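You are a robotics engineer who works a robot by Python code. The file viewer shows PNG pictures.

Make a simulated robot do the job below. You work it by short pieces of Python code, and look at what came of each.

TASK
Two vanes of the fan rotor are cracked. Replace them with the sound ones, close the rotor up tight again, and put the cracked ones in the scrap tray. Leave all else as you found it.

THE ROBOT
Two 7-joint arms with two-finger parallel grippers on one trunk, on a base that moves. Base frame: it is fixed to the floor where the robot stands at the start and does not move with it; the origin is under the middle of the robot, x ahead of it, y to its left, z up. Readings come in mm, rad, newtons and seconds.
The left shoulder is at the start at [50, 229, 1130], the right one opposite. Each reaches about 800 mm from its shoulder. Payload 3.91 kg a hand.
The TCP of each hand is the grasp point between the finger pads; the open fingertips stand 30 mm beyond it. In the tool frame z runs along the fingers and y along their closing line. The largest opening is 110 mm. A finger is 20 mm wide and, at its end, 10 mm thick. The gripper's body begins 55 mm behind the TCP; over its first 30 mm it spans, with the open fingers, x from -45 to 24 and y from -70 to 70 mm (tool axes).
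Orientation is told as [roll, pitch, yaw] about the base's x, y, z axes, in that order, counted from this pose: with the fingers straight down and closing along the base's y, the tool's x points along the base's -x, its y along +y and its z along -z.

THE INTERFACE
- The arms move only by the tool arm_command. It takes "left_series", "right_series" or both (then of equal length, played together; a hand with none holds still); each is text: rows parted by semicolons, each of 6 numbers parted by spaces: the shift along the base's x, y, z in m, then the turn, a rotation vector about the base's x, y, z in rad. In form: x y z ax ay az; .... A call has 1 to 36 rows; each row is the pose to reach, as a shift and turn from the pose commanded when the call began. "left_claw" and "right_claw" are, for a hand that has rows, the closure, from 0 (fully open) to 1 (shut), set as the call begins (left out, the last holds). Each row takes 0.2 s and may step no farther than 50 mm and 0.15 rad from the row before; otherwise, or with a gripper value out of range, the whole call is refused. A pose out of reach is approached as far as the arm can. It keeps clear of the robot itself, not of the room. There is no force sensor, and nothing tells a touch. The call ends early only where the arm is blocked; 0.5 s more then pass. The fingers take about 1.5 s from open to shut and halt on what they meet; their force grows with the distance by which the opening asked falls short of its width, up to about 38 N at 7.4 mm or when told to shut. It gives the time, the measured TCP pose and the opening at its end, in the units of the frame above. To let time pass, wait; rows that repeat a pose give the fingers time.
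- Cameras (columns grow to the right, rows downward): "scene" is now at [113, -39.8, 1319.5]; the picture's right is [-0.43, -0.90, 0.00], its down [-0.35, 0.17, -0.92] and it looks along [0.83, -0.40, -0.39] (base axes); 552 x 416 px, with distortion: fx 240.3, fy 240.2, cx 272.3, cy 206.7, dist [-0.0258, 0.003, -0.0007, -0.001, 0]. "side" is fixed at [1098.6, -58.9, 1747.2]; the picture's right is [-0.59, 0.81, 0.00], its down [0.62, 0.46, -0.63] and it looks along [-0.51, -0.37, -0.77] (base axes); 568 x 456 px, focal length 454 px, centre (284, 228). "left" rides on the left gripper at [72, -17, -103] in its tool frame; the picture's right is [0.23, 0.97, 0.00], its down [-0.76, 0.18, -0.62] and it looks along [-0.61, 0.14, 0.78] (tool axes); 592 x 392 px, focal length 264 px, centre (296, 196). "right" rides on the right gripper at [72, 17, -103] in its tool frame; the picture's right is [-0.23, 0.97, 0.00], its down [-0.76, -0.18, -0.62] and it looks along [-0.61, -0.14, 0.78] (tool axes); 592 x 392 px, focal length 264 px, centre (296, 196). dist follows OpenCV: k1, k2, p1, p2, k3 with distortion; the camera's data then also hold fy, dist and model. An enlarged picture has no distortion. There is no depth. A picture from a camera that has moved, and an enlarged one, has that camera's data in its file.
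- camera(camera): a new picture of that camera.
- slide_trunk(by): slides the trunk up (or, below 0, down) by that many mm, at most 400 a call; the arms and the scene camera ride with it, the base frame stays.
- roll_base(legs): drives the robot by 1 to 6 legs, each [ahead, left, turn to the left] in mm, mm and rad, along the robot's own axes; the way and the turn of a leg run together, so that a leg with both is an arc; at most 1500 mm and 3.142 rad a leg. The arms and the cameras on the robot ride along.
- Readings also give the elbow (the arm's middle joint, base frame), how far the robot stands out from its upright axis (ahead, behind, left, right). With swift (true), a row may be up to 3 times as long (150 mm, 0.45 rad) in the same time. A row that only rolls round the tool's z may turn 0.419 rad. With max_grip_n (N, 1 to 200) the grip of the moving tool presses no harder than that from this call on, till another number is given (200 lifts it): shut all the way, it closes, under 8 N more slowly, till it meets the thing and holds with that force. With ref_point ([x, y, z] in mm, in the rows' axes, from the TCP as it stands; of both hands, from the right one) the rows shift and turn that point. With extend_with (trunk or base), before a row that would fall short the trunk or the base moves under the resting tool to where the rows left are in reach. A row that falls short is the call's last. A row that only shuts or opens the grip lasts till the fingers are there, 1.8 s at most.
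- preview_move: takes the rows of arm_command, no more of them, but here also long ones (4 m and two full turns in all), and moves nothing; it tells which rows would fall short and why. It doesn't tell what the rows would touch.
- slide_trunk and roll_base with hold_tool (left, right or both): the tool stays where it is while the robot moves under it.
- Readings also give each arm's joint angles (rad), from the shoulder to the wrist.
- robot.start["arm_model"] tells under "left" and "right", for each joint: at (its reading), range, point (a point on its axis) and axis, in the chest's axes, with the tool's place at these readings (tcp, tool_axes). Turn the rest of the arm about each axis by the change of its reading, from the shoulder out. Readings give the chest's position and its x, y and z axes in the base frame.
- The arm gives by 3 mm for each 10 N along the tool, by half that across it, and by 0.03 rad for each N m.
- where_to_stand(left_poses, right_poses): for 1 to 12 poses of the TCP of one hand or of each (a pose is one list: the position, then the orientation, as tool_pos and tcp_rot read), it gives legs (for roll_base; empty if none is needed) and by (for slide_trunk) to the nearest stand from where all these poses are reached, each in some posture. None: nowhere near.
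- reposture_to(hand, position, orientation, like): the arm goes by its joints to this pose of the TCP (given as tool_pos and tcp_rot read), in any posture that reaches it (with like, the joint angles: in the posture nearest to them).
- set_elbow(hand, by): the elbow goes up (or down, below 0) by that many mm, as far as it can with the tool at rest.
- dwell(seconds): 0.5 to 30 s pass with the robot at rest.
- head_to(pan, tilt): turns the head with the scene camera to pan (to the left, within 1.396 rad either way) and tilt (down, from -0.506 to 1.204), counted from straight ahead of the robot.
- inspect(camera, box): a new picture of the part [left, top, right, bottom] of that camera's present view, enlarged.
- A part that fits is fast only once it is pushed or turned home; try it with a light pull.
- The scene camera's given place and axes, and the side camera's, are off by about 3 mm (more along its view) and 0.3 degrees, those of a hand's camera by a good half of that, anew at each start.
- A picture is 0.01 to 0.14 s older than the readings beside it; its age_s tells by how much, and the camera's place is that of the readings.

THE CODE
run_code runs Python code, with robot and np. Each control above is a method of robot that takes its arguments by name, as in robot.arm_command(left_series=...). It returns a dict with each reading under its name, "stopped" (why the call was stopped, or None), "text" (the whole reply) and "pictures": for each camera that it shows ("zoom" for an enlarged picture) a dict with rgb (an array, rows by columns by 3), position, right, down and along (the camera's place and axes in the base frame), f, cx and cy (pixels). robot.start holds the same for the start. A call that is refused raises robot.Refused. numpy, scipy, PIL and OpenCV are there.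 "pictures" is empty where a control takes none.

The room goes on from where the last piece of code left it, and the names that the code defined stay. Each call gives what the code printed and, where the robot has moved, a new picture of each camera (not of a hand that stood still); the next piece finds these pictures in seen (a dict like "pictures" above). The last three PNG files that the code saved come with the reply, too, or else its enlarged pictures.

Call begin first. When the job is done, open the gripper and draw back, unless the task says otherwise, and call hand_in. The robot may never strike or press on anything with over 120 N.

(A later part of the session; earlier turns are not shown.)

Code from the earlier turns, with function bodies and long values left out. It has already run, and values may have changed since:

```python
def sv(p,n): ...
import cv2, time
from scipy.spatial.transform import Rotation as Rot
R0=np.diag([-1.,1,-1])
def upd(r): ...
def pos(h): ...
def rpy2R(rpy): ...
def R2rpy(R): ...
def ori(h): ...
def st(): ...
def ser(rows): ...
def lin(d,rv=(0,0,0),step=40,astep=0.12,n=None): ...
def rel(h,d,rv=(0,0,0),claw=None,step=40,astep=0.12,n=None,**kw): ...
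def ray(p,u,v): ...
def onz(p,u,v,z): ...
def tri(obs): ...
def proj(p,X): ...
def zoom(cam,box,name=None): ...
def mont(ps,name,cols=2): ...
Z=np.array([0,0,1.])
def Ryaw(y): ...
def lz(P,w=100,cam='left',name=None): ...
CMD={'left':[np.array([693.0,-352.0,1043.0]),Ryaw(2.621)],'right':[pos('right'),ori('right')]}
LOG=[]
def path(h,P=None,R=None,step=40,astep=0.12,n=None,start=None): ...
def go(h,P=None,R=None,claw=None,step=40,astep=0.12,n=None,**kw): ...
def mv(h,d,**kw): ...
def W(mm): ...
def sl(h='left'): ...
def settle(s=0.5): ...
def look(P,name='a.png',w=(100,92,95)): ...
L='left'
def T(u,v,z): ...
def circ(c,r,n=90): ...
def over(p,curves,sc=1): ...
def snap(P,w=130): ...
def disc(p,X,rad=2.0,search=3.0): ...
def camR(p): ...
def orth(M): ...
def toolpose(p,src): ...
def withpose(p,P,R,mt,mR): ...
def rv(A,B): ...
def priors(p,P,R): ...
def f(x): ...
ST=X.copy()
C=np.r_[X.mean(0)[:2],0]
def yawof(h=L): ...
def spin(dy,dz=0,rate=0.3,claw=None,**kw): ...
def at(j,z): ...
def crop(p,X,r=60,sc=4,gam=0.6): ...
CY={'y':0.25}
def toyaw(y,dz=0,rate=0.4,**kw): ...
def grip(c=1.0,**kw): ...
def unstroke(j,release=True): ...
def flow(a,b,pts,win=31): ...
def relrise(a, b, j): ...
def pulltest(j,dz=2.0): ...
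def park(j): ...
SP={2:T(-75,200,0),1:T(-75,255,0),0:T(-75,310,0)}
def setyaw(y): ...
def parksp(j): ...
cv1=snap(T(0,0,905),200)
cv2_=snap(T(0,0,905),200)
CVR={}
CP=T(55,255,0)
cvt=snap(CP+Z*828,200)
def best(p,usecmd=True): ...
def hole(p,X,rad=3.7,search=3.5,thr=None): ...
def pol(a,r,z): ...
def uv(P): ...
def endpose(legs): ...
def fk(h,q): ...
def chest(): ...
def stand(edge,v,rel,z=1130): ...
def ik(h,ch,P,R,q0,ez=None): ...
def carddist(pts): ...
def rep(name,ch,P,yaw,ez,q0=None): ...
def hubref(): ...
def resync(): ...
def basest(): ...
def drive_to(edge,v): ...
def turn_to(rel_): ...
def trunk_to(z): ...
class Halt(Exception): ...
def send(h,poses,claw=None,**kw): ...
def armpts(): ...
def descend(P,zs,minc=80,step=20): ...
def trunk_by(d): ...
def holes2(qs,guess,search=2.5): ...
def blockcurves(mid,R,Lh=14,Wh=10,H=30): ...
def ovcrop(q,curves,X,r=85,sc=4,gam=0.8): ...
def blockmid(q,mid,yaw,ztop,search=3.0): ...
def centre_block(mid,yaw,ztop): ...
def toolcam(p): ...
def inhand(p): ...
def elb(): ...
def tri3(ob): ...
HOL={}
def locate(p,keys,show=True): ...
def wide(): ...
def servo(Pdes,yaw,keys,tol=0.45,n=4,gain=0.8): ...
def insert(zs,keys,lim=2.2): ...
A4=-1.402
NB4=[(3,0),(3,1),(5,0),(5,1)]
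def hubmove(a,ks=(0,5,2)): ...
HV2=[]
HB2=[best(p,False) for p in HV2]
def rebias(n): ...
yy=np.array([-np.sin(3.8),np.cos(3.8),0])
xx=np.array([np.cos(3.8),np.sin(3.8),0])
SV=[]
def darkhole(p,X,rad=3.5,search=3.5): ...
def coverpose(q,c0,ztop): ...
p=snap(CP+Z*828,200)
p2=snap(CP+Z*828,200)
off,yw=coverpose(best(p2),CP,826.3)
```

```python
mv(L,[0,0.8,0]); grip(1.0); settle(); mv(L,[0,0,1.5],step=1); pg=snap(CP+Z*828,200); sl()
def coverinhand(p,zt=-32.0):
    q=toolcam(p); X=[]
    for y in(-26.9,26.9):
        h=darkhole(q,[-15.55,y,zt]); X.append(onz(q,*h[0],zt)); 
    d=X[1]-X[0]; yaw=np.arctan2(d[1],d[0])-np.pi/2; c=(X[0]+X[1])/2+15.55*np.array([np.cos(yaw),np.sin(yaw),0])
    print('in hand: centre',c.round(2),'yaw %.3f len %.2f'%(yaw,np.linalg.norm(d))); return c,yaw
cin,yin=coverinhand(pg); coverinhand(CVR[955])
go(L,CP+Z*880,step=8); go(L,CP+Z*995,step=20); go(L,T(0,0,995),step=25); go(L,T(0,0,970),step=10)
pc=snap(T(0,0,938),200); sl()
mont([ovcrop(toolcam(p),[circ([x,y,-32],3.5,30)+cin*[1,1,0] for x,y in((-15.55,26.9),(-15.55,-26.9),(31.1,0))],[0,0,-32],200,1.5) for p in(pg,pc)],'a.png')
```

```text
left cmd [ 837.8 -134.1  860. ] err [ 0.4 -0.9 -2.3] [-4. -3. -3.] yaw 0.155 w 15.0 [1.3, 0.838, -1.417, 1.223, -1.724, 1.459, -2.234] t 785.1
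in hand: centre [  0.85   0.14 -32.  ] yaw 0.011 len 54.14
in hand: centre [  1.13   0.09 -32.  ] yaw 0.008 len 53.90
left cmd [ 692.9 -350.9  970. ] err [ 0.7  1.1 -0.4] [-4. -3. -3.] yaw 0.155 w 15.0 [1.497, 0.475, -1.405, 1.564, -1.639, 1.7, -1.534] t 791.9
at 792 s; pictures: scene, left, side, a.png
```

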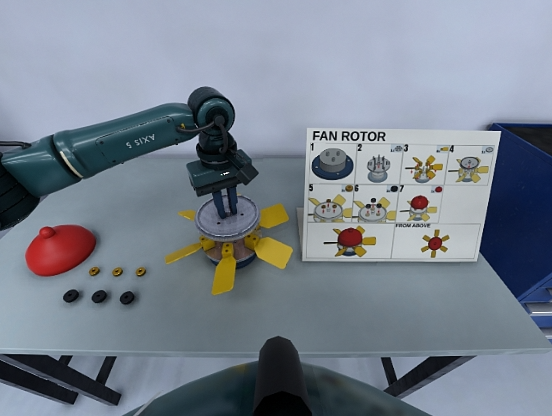

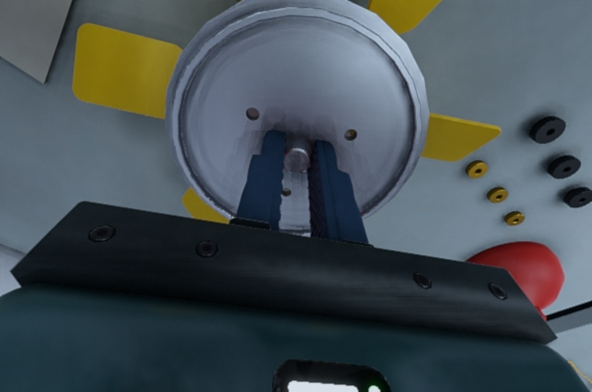

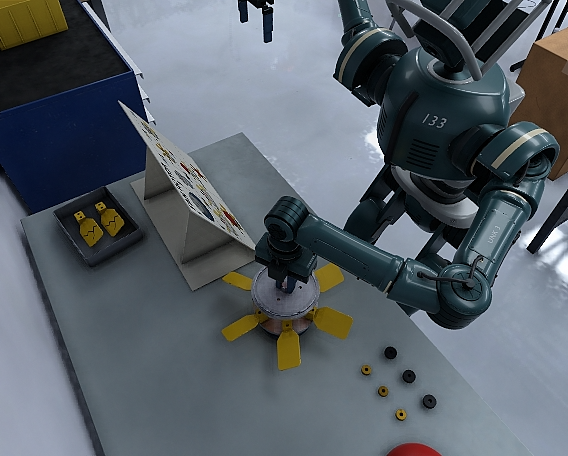

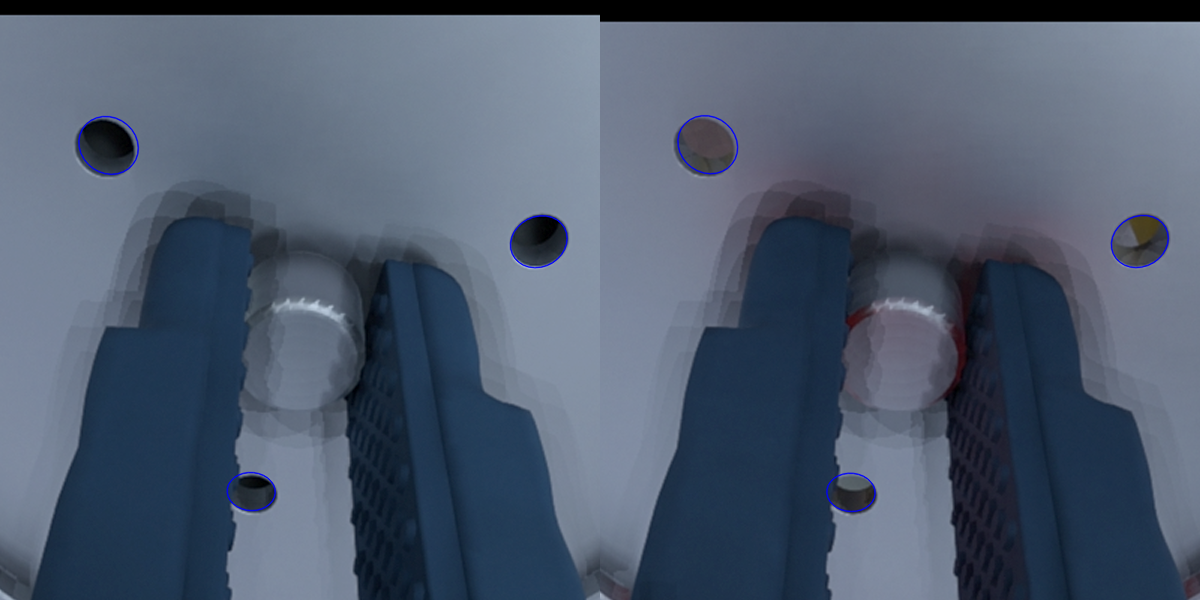

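```python
for p in (CVR[950],CVR[955],pc): P,R=best(p)['tool']; print(P.round(2),R2rpy(R).round(4))
go(L,[691.9,-351.6,959],0.154,step=3); CY['y']=0.154
def coverview():
    p=snap(T(0,0,927),200); P,R=best(p)['tool']; print('tool',P.round(2),R2rpy(R).round(4),'cmd',CMD[L][0].round(2),'meas z',p['meas'][0][2])
    out=[]
    for j in (1,2):
        z=lz(ST[j]+Z*4,99); out.append(crop(z,ST[j]+Z*4,90,2.5,0.5))
    return p,out
p,o=coverview()
ref=[crop(CVR[955],ST[j]+Z*2,45,5,0.5) for j in(1,2)]
mont(o+ref,'a.png',2)
```

```text
[ 692.57 -350.7   949.09] [-0.0031  0.0021  0.1584]
[ 692.68 -350.51  954.13] [-0.0025  0.0022  0.1603]
[ 692.89 -350.18  969.21] [-0.003  -0.0016  0.1557]
tool [ 692.08 -350.94  958.11] [-0.0037 -0.002   0.1551] cmd [ 691.9 -351.6  959. ] meas z 957.3
at 794 s; pictures: scene, left, side, a.png
```

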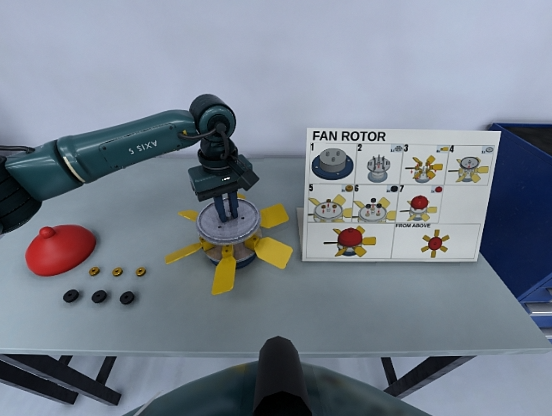

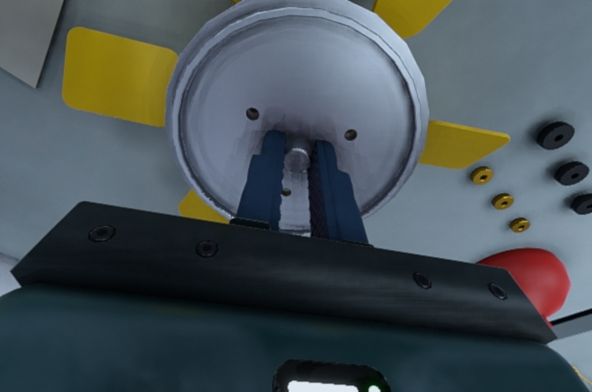

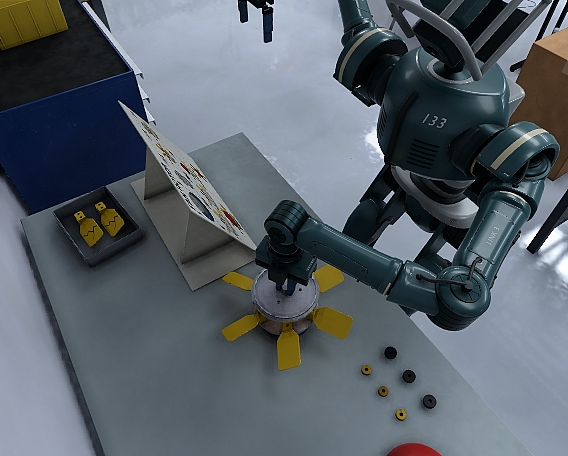

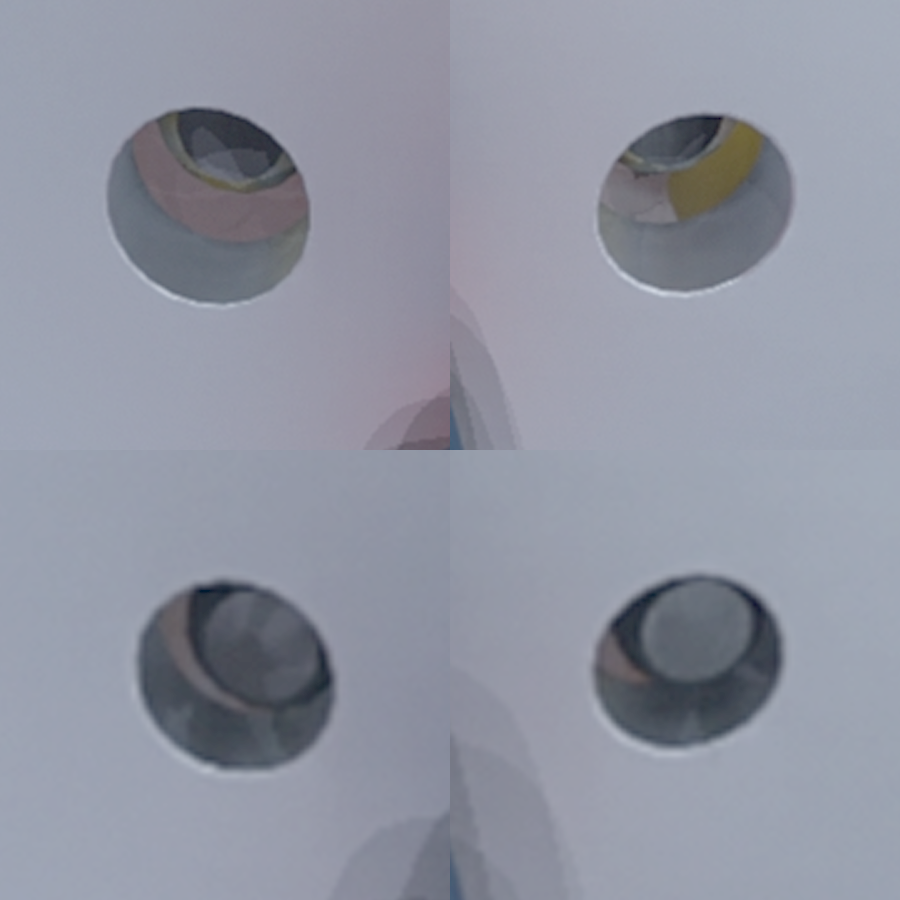

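```python
ims=[]
for z in (955.5,952,946,940,935,933,931,929.5):
    go(L,np.r_[CMD[L][0][:2],z],step=1.5); p=snap(T(0,0,z-30),200); P=best(p,False)['tool'][0]; print(z,P.round(1)); ims.append(p)
    if P[2]-z>3: print('held'); break
o=look(T(0,0,895),None,w=(200,110,110))
mont([ims[1],ims[-1],cv2_]+o,'a.png',3)
```

```text
955.5 [ 692.3 -352.2  956.7]
952 [ 692.3 -352.   950.9]
946 [ 691.7 -351.5  945.9]
940 [ 691.6 -351.8  942.8]
935 [ 691.6 -351.8  942.8]
held
at 800 s; pictures: scene, left, side, a.png
```

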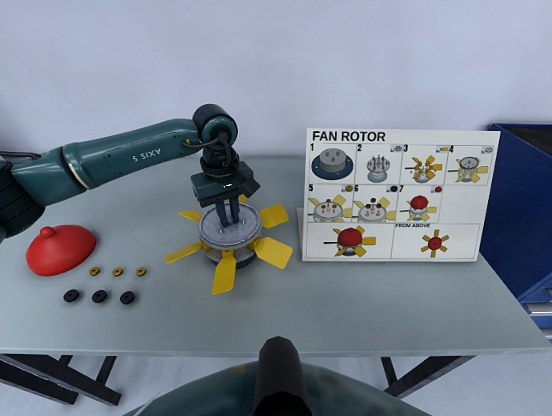

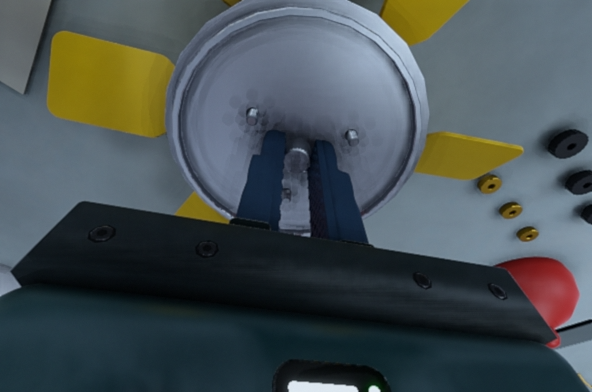

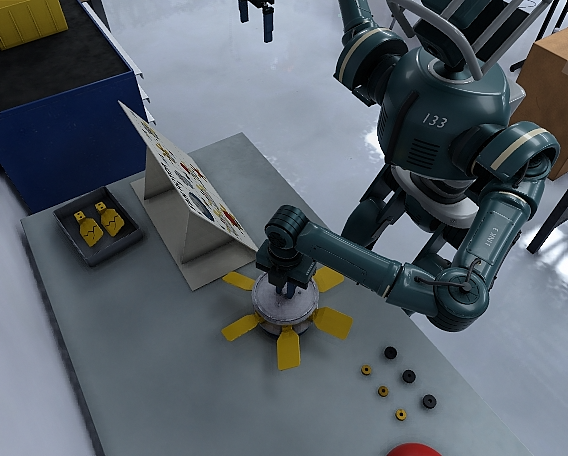

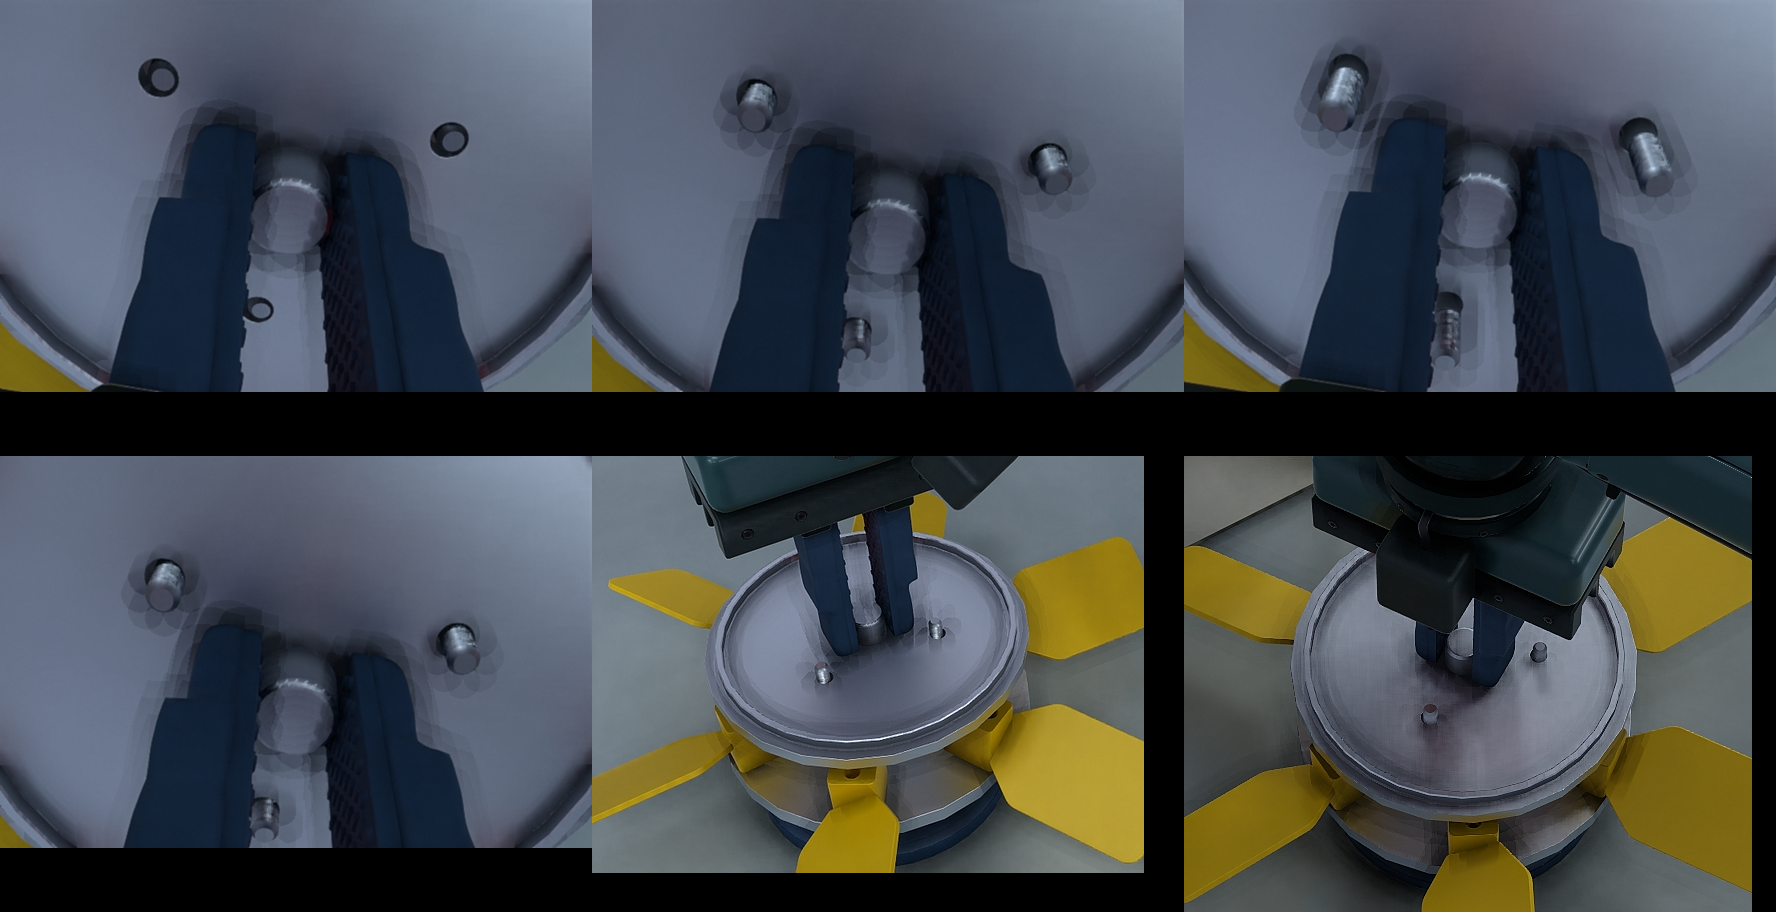

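```python
go(L,np.r_[CMD[L][0][:2],945],step=3); mv(L,[0.6,0.9,0])
p=snap(T(0,0,915),200); print(best(p,False)['tool'][0].round(1))
o1=[crop(lz(ST[j]-Z*6,99),ST[j]-Z*6,90,2.5,0.6) for j in(1,2)]
for z in (942,940,938,935.5,933,931,929.5):
    go(L,np.r_[CMD[L][0][:2],z],step=1.2); p=snap(T(0,0,z-30),200); P=best(p,False)['tool'][0]; print(z,P.round(1))
    if P[2]-z>2.5: print('held'); break
o2=[crop(lz(ST[j]-Z*12,99),ST[j]-Z*12,90,2.5,0.6) for j in(1,2)]
mont(o1+o2,'a.png',2)
```

```text
[ 692.9 -350.4  945.2]
942 [ 691.4 -349.7  942. ]
940 [ 692.2 -350.8  940.3]
938 [ 692.1 -350.4  938.8]
935.5 [ 693.2 -350.6  936.2]
933 [ 692.  -350.5  933.1]
931 [ 692.8 -350.4  932.3]
929.5 [ 692.4 -350.4  932.3]
held
at 811 s; pictures: scene, left, side, a.png
```

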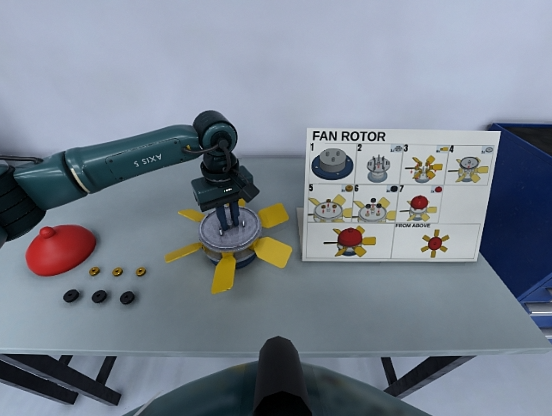

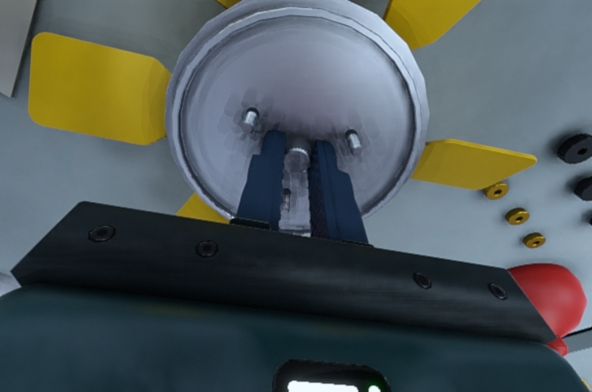

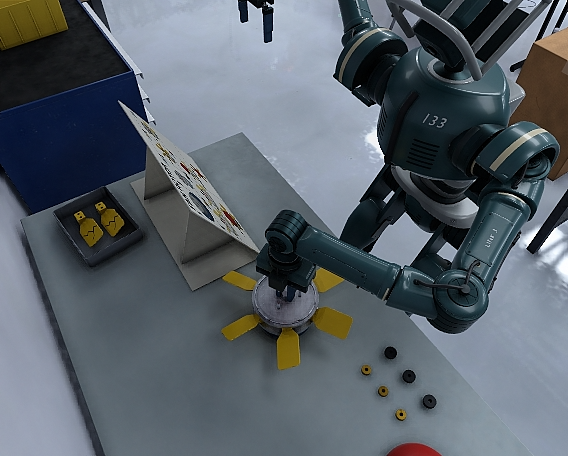

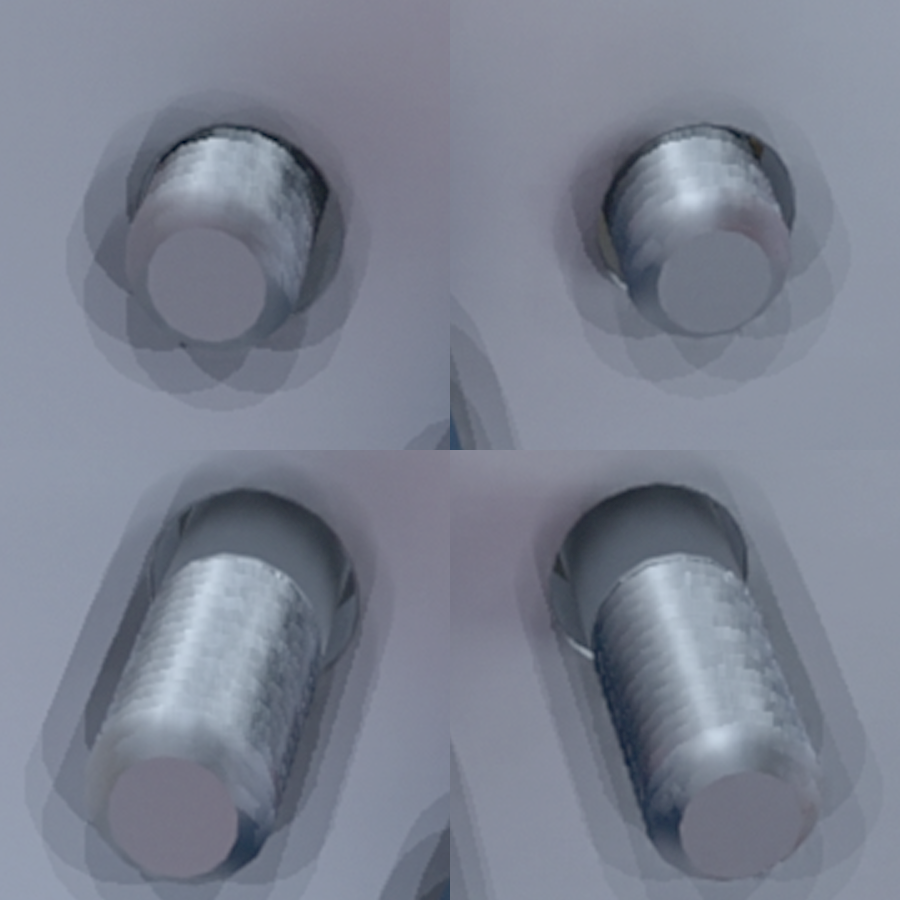

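```python
go(L,np.r_[CMD[L][0][:2],932]); grip(W(25)); settle(); go(L,np.r_[CMD[L][0][:2],960],step=6); cs=snap(T(0,0,905),200)
go(L,T(0,0,985),claw=W(32))
def ring(p,X,r_in=3.6,search=4):
    # centre of a brass spacer's top face: fit of the bright outline at the lower side and of the hole
    c=proj(p,X); z=(np.array(X)-p['position'])@p['along']; s=p['f']/z
    im=p['rgb'].astype(np.float32); g=cv2.GaussianBlur(im[...,0]+im[...,1],(0,0),1.2)
    gy,gx=np.gradient(g); G=np.hypot(gx,gy); G=np.minimum(G,np.percentile(G,97))
    from scipy.ndimage import map_coordinates
    return G,map_coordinates
def fitcirc(p,X,radii,search=3.0,arcs=None):
    im=p['rgb'].astype(np.float32); im=(255*(im/255)**0.5)
    from scipy.ndimage import map_coordinates
    gs=[np.gradient(cv2.GaussianBlur(im[...,k],(0,0),1.3)) for k in range(3)]
    t=np.linspace(0,2*np.pi,72,endpoint=False); un=np.stack([np.cos(t),np.sin(t),0*t],1)
    def score(c):
        tot=0
        for r_ in radii:
            q=proj(p,c+un*r_); n=proj(p,c+un*(r_+0.1))-q; n/=np.linalg.norm(n,axis=1)[:,None]
            e=0
            for gy,gx in gs:
                e=e+(map_coordinates(gx,[q[:,1]-.5,q[:,0]-.5],order=1)*n[:,0]+map_coordinates(gy,[q[:,1]-.5,q[:,0]-.5],order=1)*n[:,1])**2
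            tot+=np.mean(np.minimum(np.sqrt(e),4.0))
        return tot
    c=np.array(X,float)
    for rng,stp in((search,0.4),(0.4,0.08)):
        g=np.arange(-rng,rng+1e-6,stp); sc_=[(score(c+[a,b,0]),a,b) for a in g for b in g]; _,a,b=max(sc_); c=c+[a,b,0]
    return c,_
def centre_round(X,radii,name=None,search=3.0):
    p=snap(X,110); q=best(p); c,sc_=fitcirc(q,X,radii,search); P,R=q['tool']; ax=P+R[:,2]*(P[2]-X[2]+3)
    off=(c-ax)*[1,1,0]; print('  centre',c.round(2),'score %.1f'%sc_,'tool',P.round(1),'off',off[:2].round(2))
    return off,P,over(q,[circ(c,r_) for r_ in radii])
SPR=(3.5,9.9)
def picksp(j):
    go(L,SP[j]+Z*985,0.25,claw=W(32)); CY['y']=0.25; go(L,SP[j]+Z*868,step=25)
    off,P,i1=centre_round(SP[j]+Z*828.3,SPR,search=3.6)
    go(L,CMD[L][0]+off*0.6+Z*(852.7-868),step=4); off,P,i2=centre_round(SP[j]+Z*828.3,SPR)
    if np.linalg.norm(off)>0.9: mv(L,off*0.7)
    grip(1.0,max_grip_n=25); settle(); p=snap(SP[j]+Z*828,110); zt=828.3-best(p)['tool'][0][2]; sl()
    q=toolcam(p); c,sc_=fitcirc(q,[0,0,zt],SPR); print('  in hand',c.round(2),sc_)
    mv(L,[0,0,15],step=5); go(L,np.r_[CMD[L][0][:2],985],step=25)
    return c,[i1,i2,over(q,[circ(c,r_) for r_ in SPR])]
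cin,ims=picksp(2)
mont([cs]+ims,'a.png',2)
```

```text
centre [ 697.77 -137.26  828.3 ] score 8.0 tool [ 697.7 -137.4  868.7] off [-0.03  0.2 ]
  centre [ 697.81 -136.34  828.3 ] score 8.0 tool [ 697.8 -136.1  853.5] off [-0.09 -0.26]
left cmd [ 697.  -137.2  852.7] err [1.8 3.2 1.6] [-3. -3.  3.] yaw 0.253 w 18.1 [1.23, 1.112, -1.454, 1.897, -1.777, 1.44, -1.726] t 822.5
  in hand [ -0.6    0.04 -25.27] 7.453469467295454
at 825 s; pictures: scene, left, side, a.png
```

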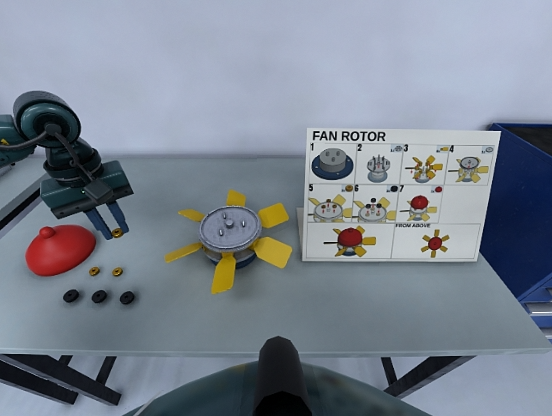

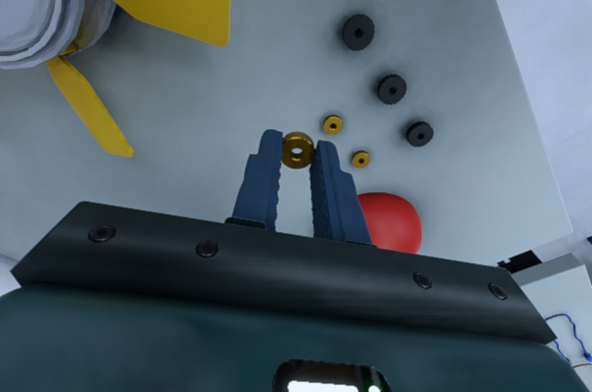

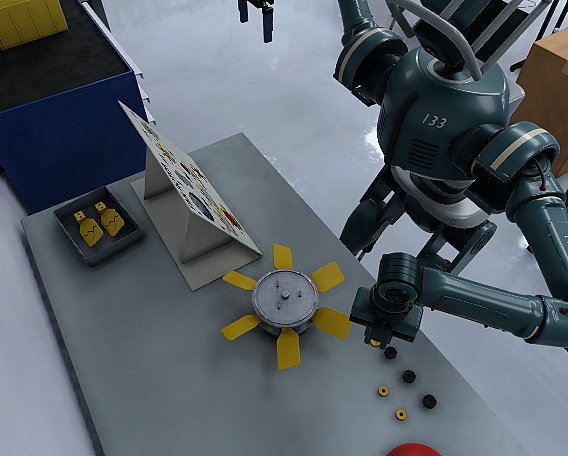

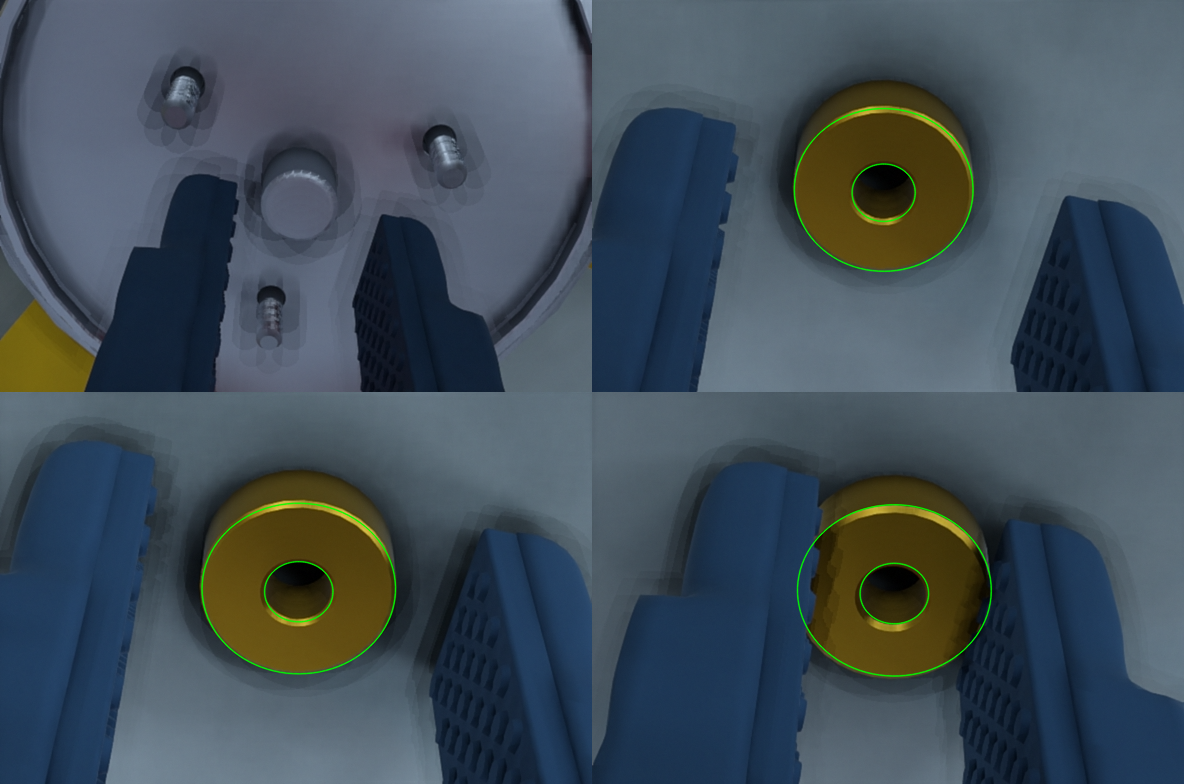

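```python
SANG={0:0.158,2:2.252,1:4.347}
def widez(box=(190,0,410,146)):
    settle(); p=zoom('left',list(box)); p['cmd']=(CMD[L][0].copy(),CMD[L][1].copy()); p['meas']=(pos(L),ori(L)); return p
def locstuds(p,js,extra=()):
    q=best(p); P0,R=q['tool']; ds=[];cv_=[]
    for j in js:
        c,sc_=fitcirc(q,ST[j],(2.0,),search=1.6); ds.append(c-ST[j]); cv_.append(circ(c,2.0,24)); print('   stud',j,(c-ST[j])[:2].round(2),'%.1f'%sc_,end='')
    d=np.mean(ds,0); P=P0-d; print(' tool',P.round(2),'-cmd',(P-p['cmd'][0]).round(2))
    return P,R,over(q,cv_)
j=2
go(L,at(j,985),step=35); toyaw(SANG[j],rate=0.3)
p=widez(); P,R,i1=locstuds(p,(0,1,2))
go(L,at(j,958),step=8); p=widez(); P,R,i2=locstuds(p,(0,1))
mont([i1,i2],'a.png')
```

```text
stud 0 [0.4  0.24] 4.0   stud 1 [0.56 0.  ] 4.0   stud 2 [ 0.56 -0.24] 4.0 tool [ 672.93 -326.96  985.56] -cmd [-0.4  -0.21  0.56]
   stud 0 [-0.16 -0.56] 3.6   stud 1 [ 0.08 -0.8 ] 4.0 tool [ 672.97 -325.46  957.73] -cmd [-0.36  1.29 -0.27]
at 831 s; pictures: scene, left, side, a.png
```

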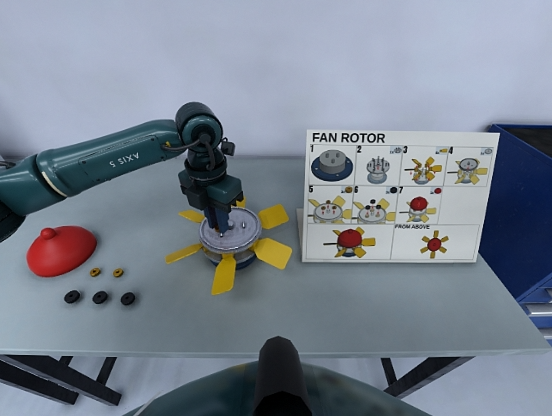

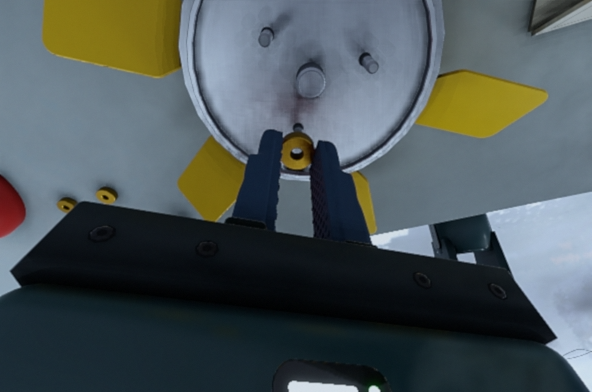

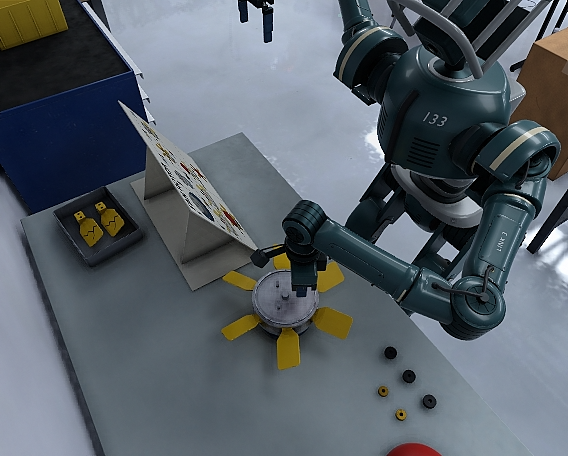

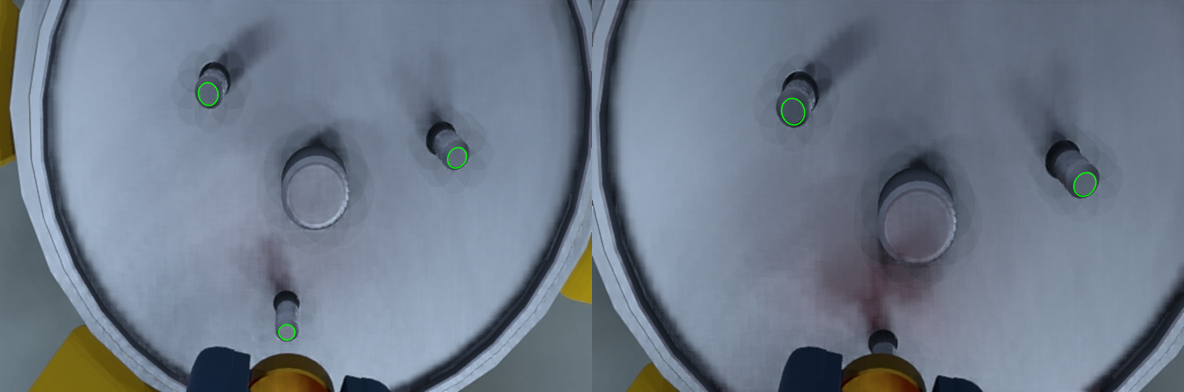

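```python
def partpos(P,R,c,zb): return P+(R@R0)@np.array([c[0],c[1],zb])
def align(j,c,zb,tol=0.4,n=4,gain=0.75,z=None):
    js=[k for k in range(3) if k!=j]
    for i in range(n):
        p=widez(); P,R,im=locstuds(p,js); e=(ST[j]-partpos(P,R,c,zb))*[1,1,0]; print('     e',e[:2].round(2))
        if np.linalg.norm(e)<tol or i==n-1: break
        mv(L,e*gain)
    return P,im
def placesp(j,c):
    go(L,at(j,985),step=35); toyaw(SANG[j],rate=0.3); go(L,at(j,956.5),step=8)
    P,im=align(j,c,-33)
    for z in (952,948,943,939,936,933.5,932):
        go(L,np.r_[CMD[L][0][:2],z],step=1.5); P,im=align(j,c,-33,tol=0.6,n=2,gain=0.6)
        if P[2]-z>2.6: print('held at',z,P[2]); break
    return P,im
def placesp2(j,c):
    P,im=align(j,c,-33)
    for z in (952,948,943,939,936,933.5,932):
        go(L,np.r_[CMD[L][0][:2],z],step=1.5); P,im=align(j,c,-33,tol=0.6,n=2,gain=0.6)
        if P[2]-z>2.6: print('held at',z,P[2]); break
    return P,im
cin=np.array([-0.4,-0.05,0])
P,im=placesp2(2,cin)
mont([im]+look(at(2,905),None),'a.png',2)
```

```text
stud 0 [-0.08 -0.48] 3.6   stud 1 [ 0.08 -0.8 ] 4.0 tool [ 672.93 -325.53  957.79] -cmd [-0.4   1.22 -0.21]
     e [ 0.13 -0.99]
   stud 0 [ 0.24 -0.4 ] 3.4   stud 1 [ 0.48 -0.64] 4.0 tool [ 672.89 -326.77  957.44] -cmd [-0.54  0.72 -0.56]
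     e [0.16 0.26]
   stud 0 [-0.24  1.12] 2.9   stud 1 [0.24 0.  ] 4.0 tool [ 673.57 -328.23  952.38] -cmd [ 0.15 -0.74  0.38]
     e [-0.5   1.64]
   stud 0 [0.   0.72] 3.3   stud 1 [0.16 0.32] 3.9 tool [ 673.32 -327.83  952.41] -cmd [ 0.19 -1.32  0.41]
     e [-0.24  1.24]
   stud 0 [0.32 0.08] 3.4   stud 1 [ 0.4  -0.32] 3.9 tool [ 672.44 -327.01  947.57] -cmd [-0.69 -0.51 -0.43]
     e [0.63 0.47]
   stud 0 [0.48 0.16] 3.5   stud 1 [ 0.56 -0.16] 3.9 tool [ 672.43 -326.98  947.58] -cmd [-1.08 -0.76 -0.42]
     e [0.64 0.44]
   stud 0 [0.08 0.32] 2.8   stud 1 [ 0.8  -0.48] 4.0 tool [ 672.93 -326.41  943.16] -cmd [-0.58 -0.19  0.16]
     e [ 0.15 -0.04]
   stud 0 [ 0.32 -1.12] 3.1   stud 1 [ 0.72 -0.16] 3.9 tool [ 673.79 -326.17  939.16] -cmd [0.28 0.05 0.16]
     e [-0.64 -0.32]
   stud 0 [ 0.16 -0.4 ] 2.9   stud 1 [-0.16 -0.32] 3.8 tool [ 673.87 -326.12  939.24] -cmd [0.75 0.29 0.24]
     e [-0.75 -0.34]
   stud 0 [ 0.08 -0.4 ] 3.1   stud 1 [0.4  0.32] 3.9 tool [ 673.32 -326.06  937.2 ] -cmd [0.19 0.36 1.2 ]
     e [-0.29 -0.4 ]
   stud 0 [ 0.4  -0.48] 3.2   stud 1 [0.32 0.08] 3.9 tool [ 673.22 -325.91  933.59] -cmd [0.09 0.51 0.09]
     e [-0.19 -0.55]
   stud 0 [0.8  0.16] 3.1   stud 1 [0.72 0.24] 3.9 tool [ 672.72 -326.49  932.96] -cmd [-0.41 -0.07  0.96]
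     e [ 0.31 -0.04]
at 844 s; pictures: scene, left, side, a.png
```

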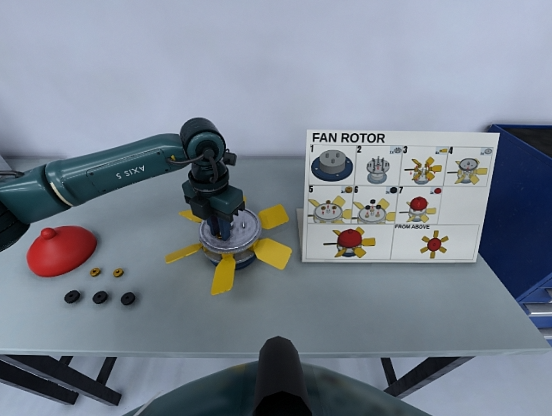

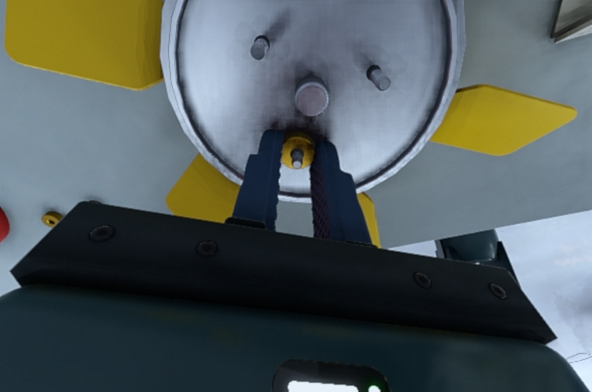

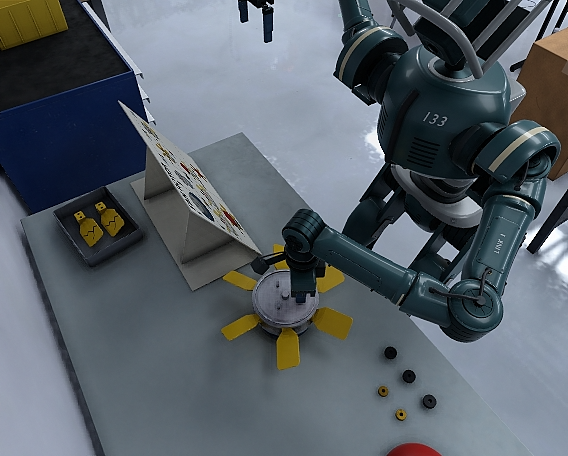

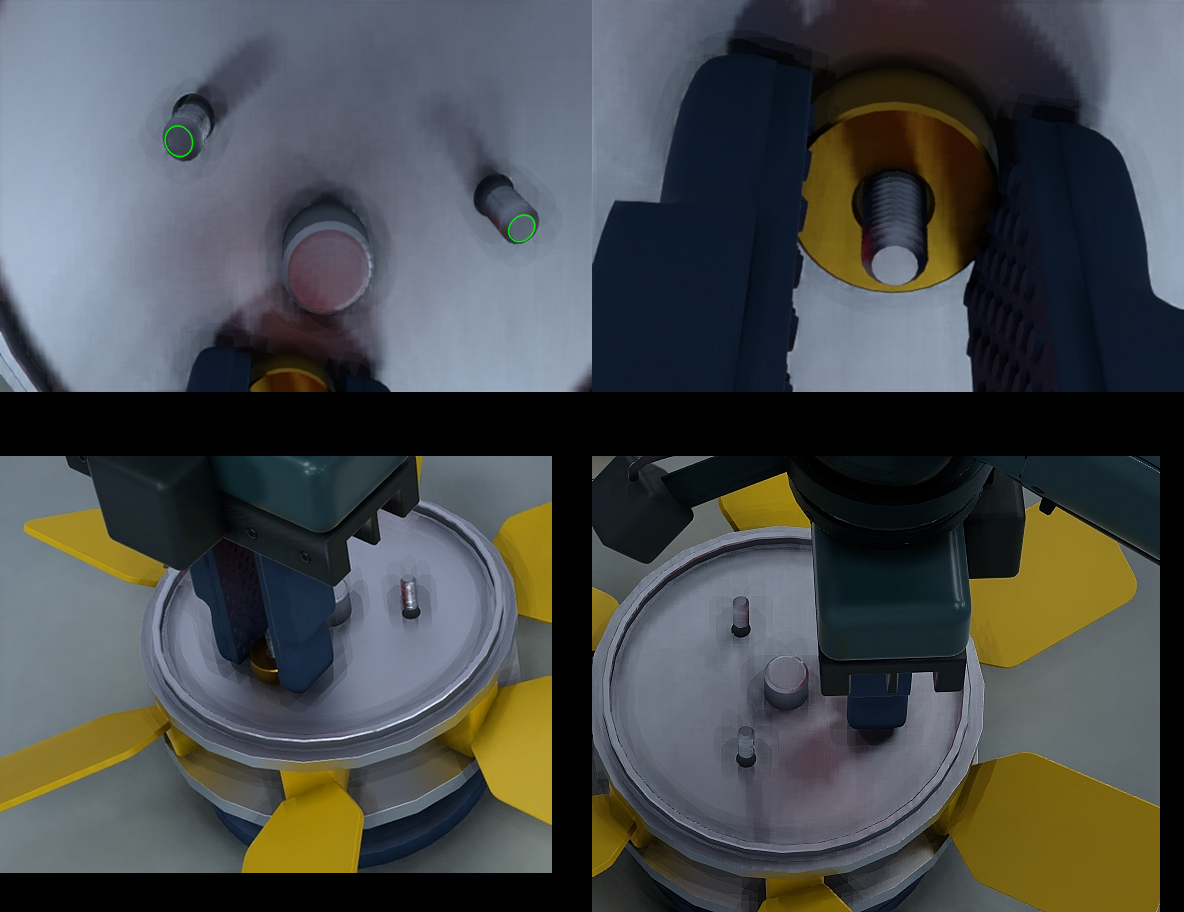

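```python
def letgo(j,w=30):
    mv(L,[0,0,0.8]); grip(W(w)); settle(); im=lz(at(j,908),100); go(L,np.r_[CMD[L][0][:2],950],step=6); go(L,np.r_[CMD[L][0][:2],985],step=20); return im
d2=letgo(2); toyaw(0.25,rate=0.3)
cin,ims=picksp(1); cin=cin+[0.2,0,0]
P,im=placesp(1,cin)
mont([d2,ims[2],im,lz(at(1,905),100)],'a.png',2)
```

```text
centre [716.3  -86.54 828.3 ] score 8.0 tool [717.9 -85.5 869.2] off [-1.43 -0.96]
  centre [716.5  -86.58 828.3 ] score 8.0 tool [716.4 -86.  853.6] off [ 0.19 -0.56]
left cmd [716.5 -86.8 852.7] err [-0.3  2.3  0.7] [-0.  2. -0.] yaw 0.25 w 18.3 [1.155, 1.21, -1.389, 1.833, -1.763, 1.408, -1.895] t 855.9
  in hand [ -0.2    0.2  -25.41] 7.5613891761176895
   stud 0 [0.48 0.4 ] 3.8   stud 2 [0.   0.48] 2.7 tool [ 681.44 -379.77  956.18] -cmd [-0.39  0.18 -0.32]
     e [ 0.15 -0.12]
   stud 0 [0.24 0.16] 3.9   stud 2 [-0.08  0.08] 2.9 tool [ 681.5  -379.8   952.07] -cmd [-0.33  0.15  0.07]
     e [ 0.08 -0.05]
   stud 0 [0.32 1.28] 4.0   stud 2 [0.32 1.28] 3.1 tool [ 681.82 -380.66  946.93] -cmd [-0.01 -0.72 -1.07]
     e [-0.22  0.8 ]
   stud 0 [0.   0.56] 3.8   stud 2 [-1.28 -0.16] 2.8 tool [ 682.31 -380.03  948.42] -cmd [ 0.61 -0.56  0.42]
     e [-0.73  0.18]
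   stud 0 [0.4 0.8] 4.0   stud 2 [0.32 0.88] 3.2 tool [ 681.42 -380.73  942.3 ] -cmd [-0.29 -1.26 -0.7 ]
     e [0.16 0.81]
   stud 0 [0.24 0.48] 4.0   stud 2 [-0.72 -0.16] 2.7 tool [ 681.29 -379.94  943.16] -cmd [-0.51 -0.96  0.16]
     e [0.29 0.04]
   stud 0 [ 0.24 -0.08] 3.9   stud 2 [0.48 0.32] 3.2 tool [ 680.96 -379.45  938.72] -cmd [-0.84 -0.48 -0.28]
     e [ 0.64 -0.35]
   stud 0 [0.24 0.16] 4.0   stud 2 [0.4  0.56] 3.3 tool [ 681.66 -379.48  938.8 ] -cmd [-0.53 -0.29 -0.2 ]
     e [-0.09 -0.38]
   stud 0 [0.56 0.48] 4.0   stud 2 [0.64 0.88] 3.2 tool [ 681.65 -379.54  935.52] -cmd [-0.53 -0.36 -0.48]
     e [-0.04 -0.32]
   stud 0 [0.4 0. ] 3.9   stud 2 [0.64 0.4 ] 2.9 tool [ 681.57 -379.64  933.57] -cmd [-0.62 -0.46  0.07]
     e [-0.01 -0.2 ]
   stud 0 [0.08 0.16] 4.0   stud 2 [0.8  0.48] 2.9 tool [ 681.64 -379.78  932.91] -cmd [-0.55 -0.59  0.91]
     e [-0.09 -0.06]
at 878 s; pictures: scene, left, side, a.png
```

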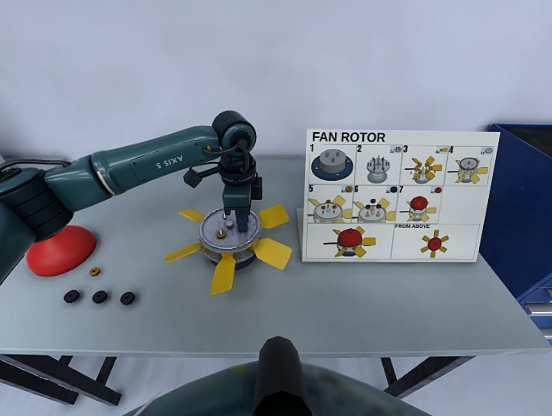

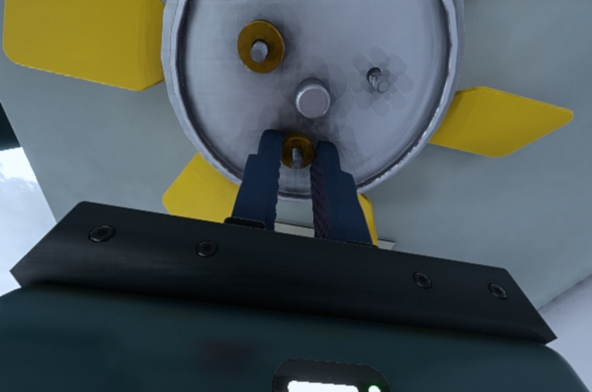

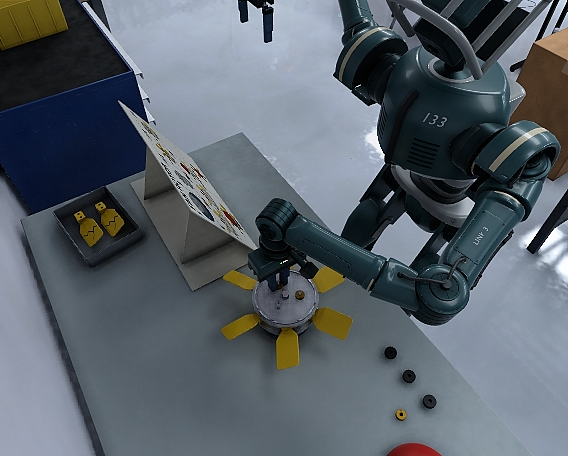

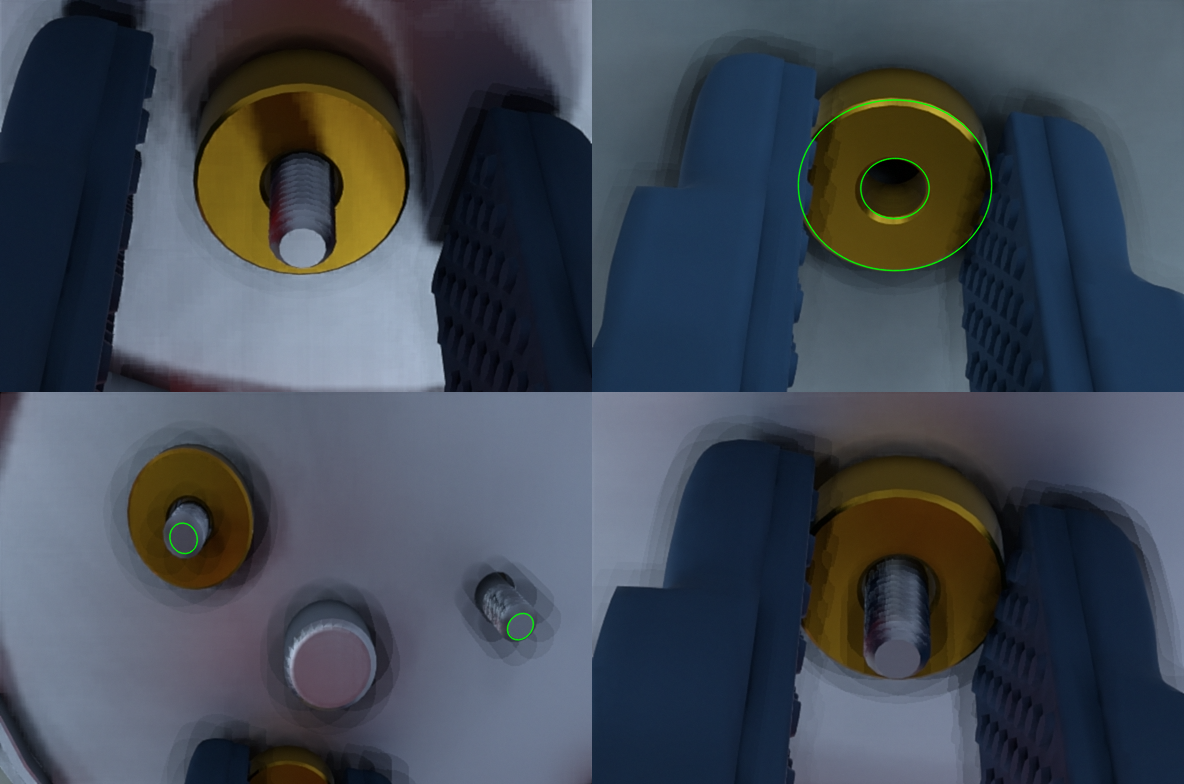

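```python
d1=letgo(1); toyaw(0.25,rate=0.3)
cin,ims=picksp(0); cin=cin+[0.2,0,0]
P,im=placesp(0,cin)
mont([d1,ims[2],im,lz(at(0,905),100)],'a.png',2)
```

```text
centre [737.4 -36.7 828.3] score 8.0 tool [737.5 -34.9 867.8] off [-0.2  -1.75]
  centre [737.2 -36.5 828.3] score 8.0 tool [737.4 -35.7 852.3] off [-0.24 -0.75]
left cmd [737.5 -36.2 852.7] err [-0.8  1.  -1.3] [-2. -5.  1.] yaw 0.251 w 18.4 [1.222, 1.293, -1.471, 1.747, -1.71, 1.351, -2.058] t 892.5
  in hand [ -0.6   0.2 -24. ] 7.58956389755923
   stud 1 [-0.64 -0.32] 3.5   stud 2 [-0.08  0.  ] 4.0 tool [ 723.99 -345.68  956.18] -cmd [ 0.34  0.32 -0.32]
     e [-0.05 -0.44]
   stud 1 [-0.24  0.32] 3.2   stud 2 [0.32 0.64] 4.0 tool [ 723.59 -346.68  956.16] -cmd [-0.02 -0.36 -0.34]
     e [0.37 0.55]
   stud 1 [-0.08  0.48] 3.0   stud 2 [0.4  0.88] 4.0 tool [ 723.61 -346.65  956.16] -cmd [-0.27 -0.74 -0.34]
     e [0.34 0.52]
   stud 1 [0.   0.64] 3.0   stud 2 [0.56 0.88] 4.0 tool [ 723.6  -346.57  956.15] -cmd [-0.54 -1.05 -0.35]
     e [0.36 0.43]
   stud 1 [-0.16  0.4 ] 3.3   stud 2 [0.56 0.56] 4.0 tool [ 722.97 -345.35  951.63] -cmd [-1.17  0.18 -0.37]
     e [ 0.98 -0.78]
   stud 1 [0.24 0.64] 3.1   stud 2 [0.8  1.04] 4.0 tool [ 723.51 -346.96  951.86] -cmd [-1.22 -0.97 -0.14]
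     e [0.43 0.85]
   stud 1 [-0.64 -0.24] 3.2   stud 2 [-0.16  0.4 ] 4.0 tool [ 724.5  -346.07  947.34] -cmd [-0.23 -0.08 -0.66]
     e [-0.53  0.02]
   stud 1 [ 0.24 -0.24] 3.3   stud 2 [0.32 0.08] 4.0 tool [ 723.9 -345.3  942. ] -cmd [-0.83  0.69 -1.  ]
     e [ 0.05 -0.8 ]
   stud 1 [ 0.24 -0.4 ] 3.3   stud 2 [ 0.4  -0.16] 4.0 tool [ 723.78 -345.31  942.03] -cmd [-0.98  1.17 -0.97]
     e [ 0.17 -0.81]
   stud 1 [ 0.24 -0.32] 3.0   stud 2 [0.32 0.32] 4.0 tool [ 724.33 -346.46  938.69] -cmd [-0.43  0.01 -0.31]
     e [-0.39  0.35]
   stud 1 [ 0.16 -0.24] 3.2   stud 2 [ 0.4  -0.08] 4.0 tool [ 724.51 -346.15  936.77] -cmd [-0.26  0.32  0.77]
     e [-0.62  0.1 ]
   stud 1 [ 0.56 -0.24] 3.0   stud 2 [0.56 0.32] 4.0 tool [ 723.41 -346.    935.82] -cmd [-0.99  0.41 -0.18]
     e [ 0.51 -0.08]
   stud 1 [ 0.   -0.48] 3.0   stud 2 [ 0.08 -0.16] 4.0 tool [ 723.51 -345.59  932.82] -cmd [-0.88  0.82 -0.68]
     e [ 0.52 -0.5 ]
   stud 1 [ 0.48 -0.32] 3.3   stud 2 [0.56 0.24] 4.0 tool [ 723.45 -346.34  933.21] -cmd [-1.25  0.37 -0.29]
     e [0.64 0.11]
   stud 1 [ 0.72 -0.08] 3.3   stud 2 [0.8  0.16] 4.0 tool [ 723.54 -346.17  932.44] -cmd [-1.17  0.54  0.44]
     e [0.54 0.01]
at 915 s; pictures: scene, left, side, a.png
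```

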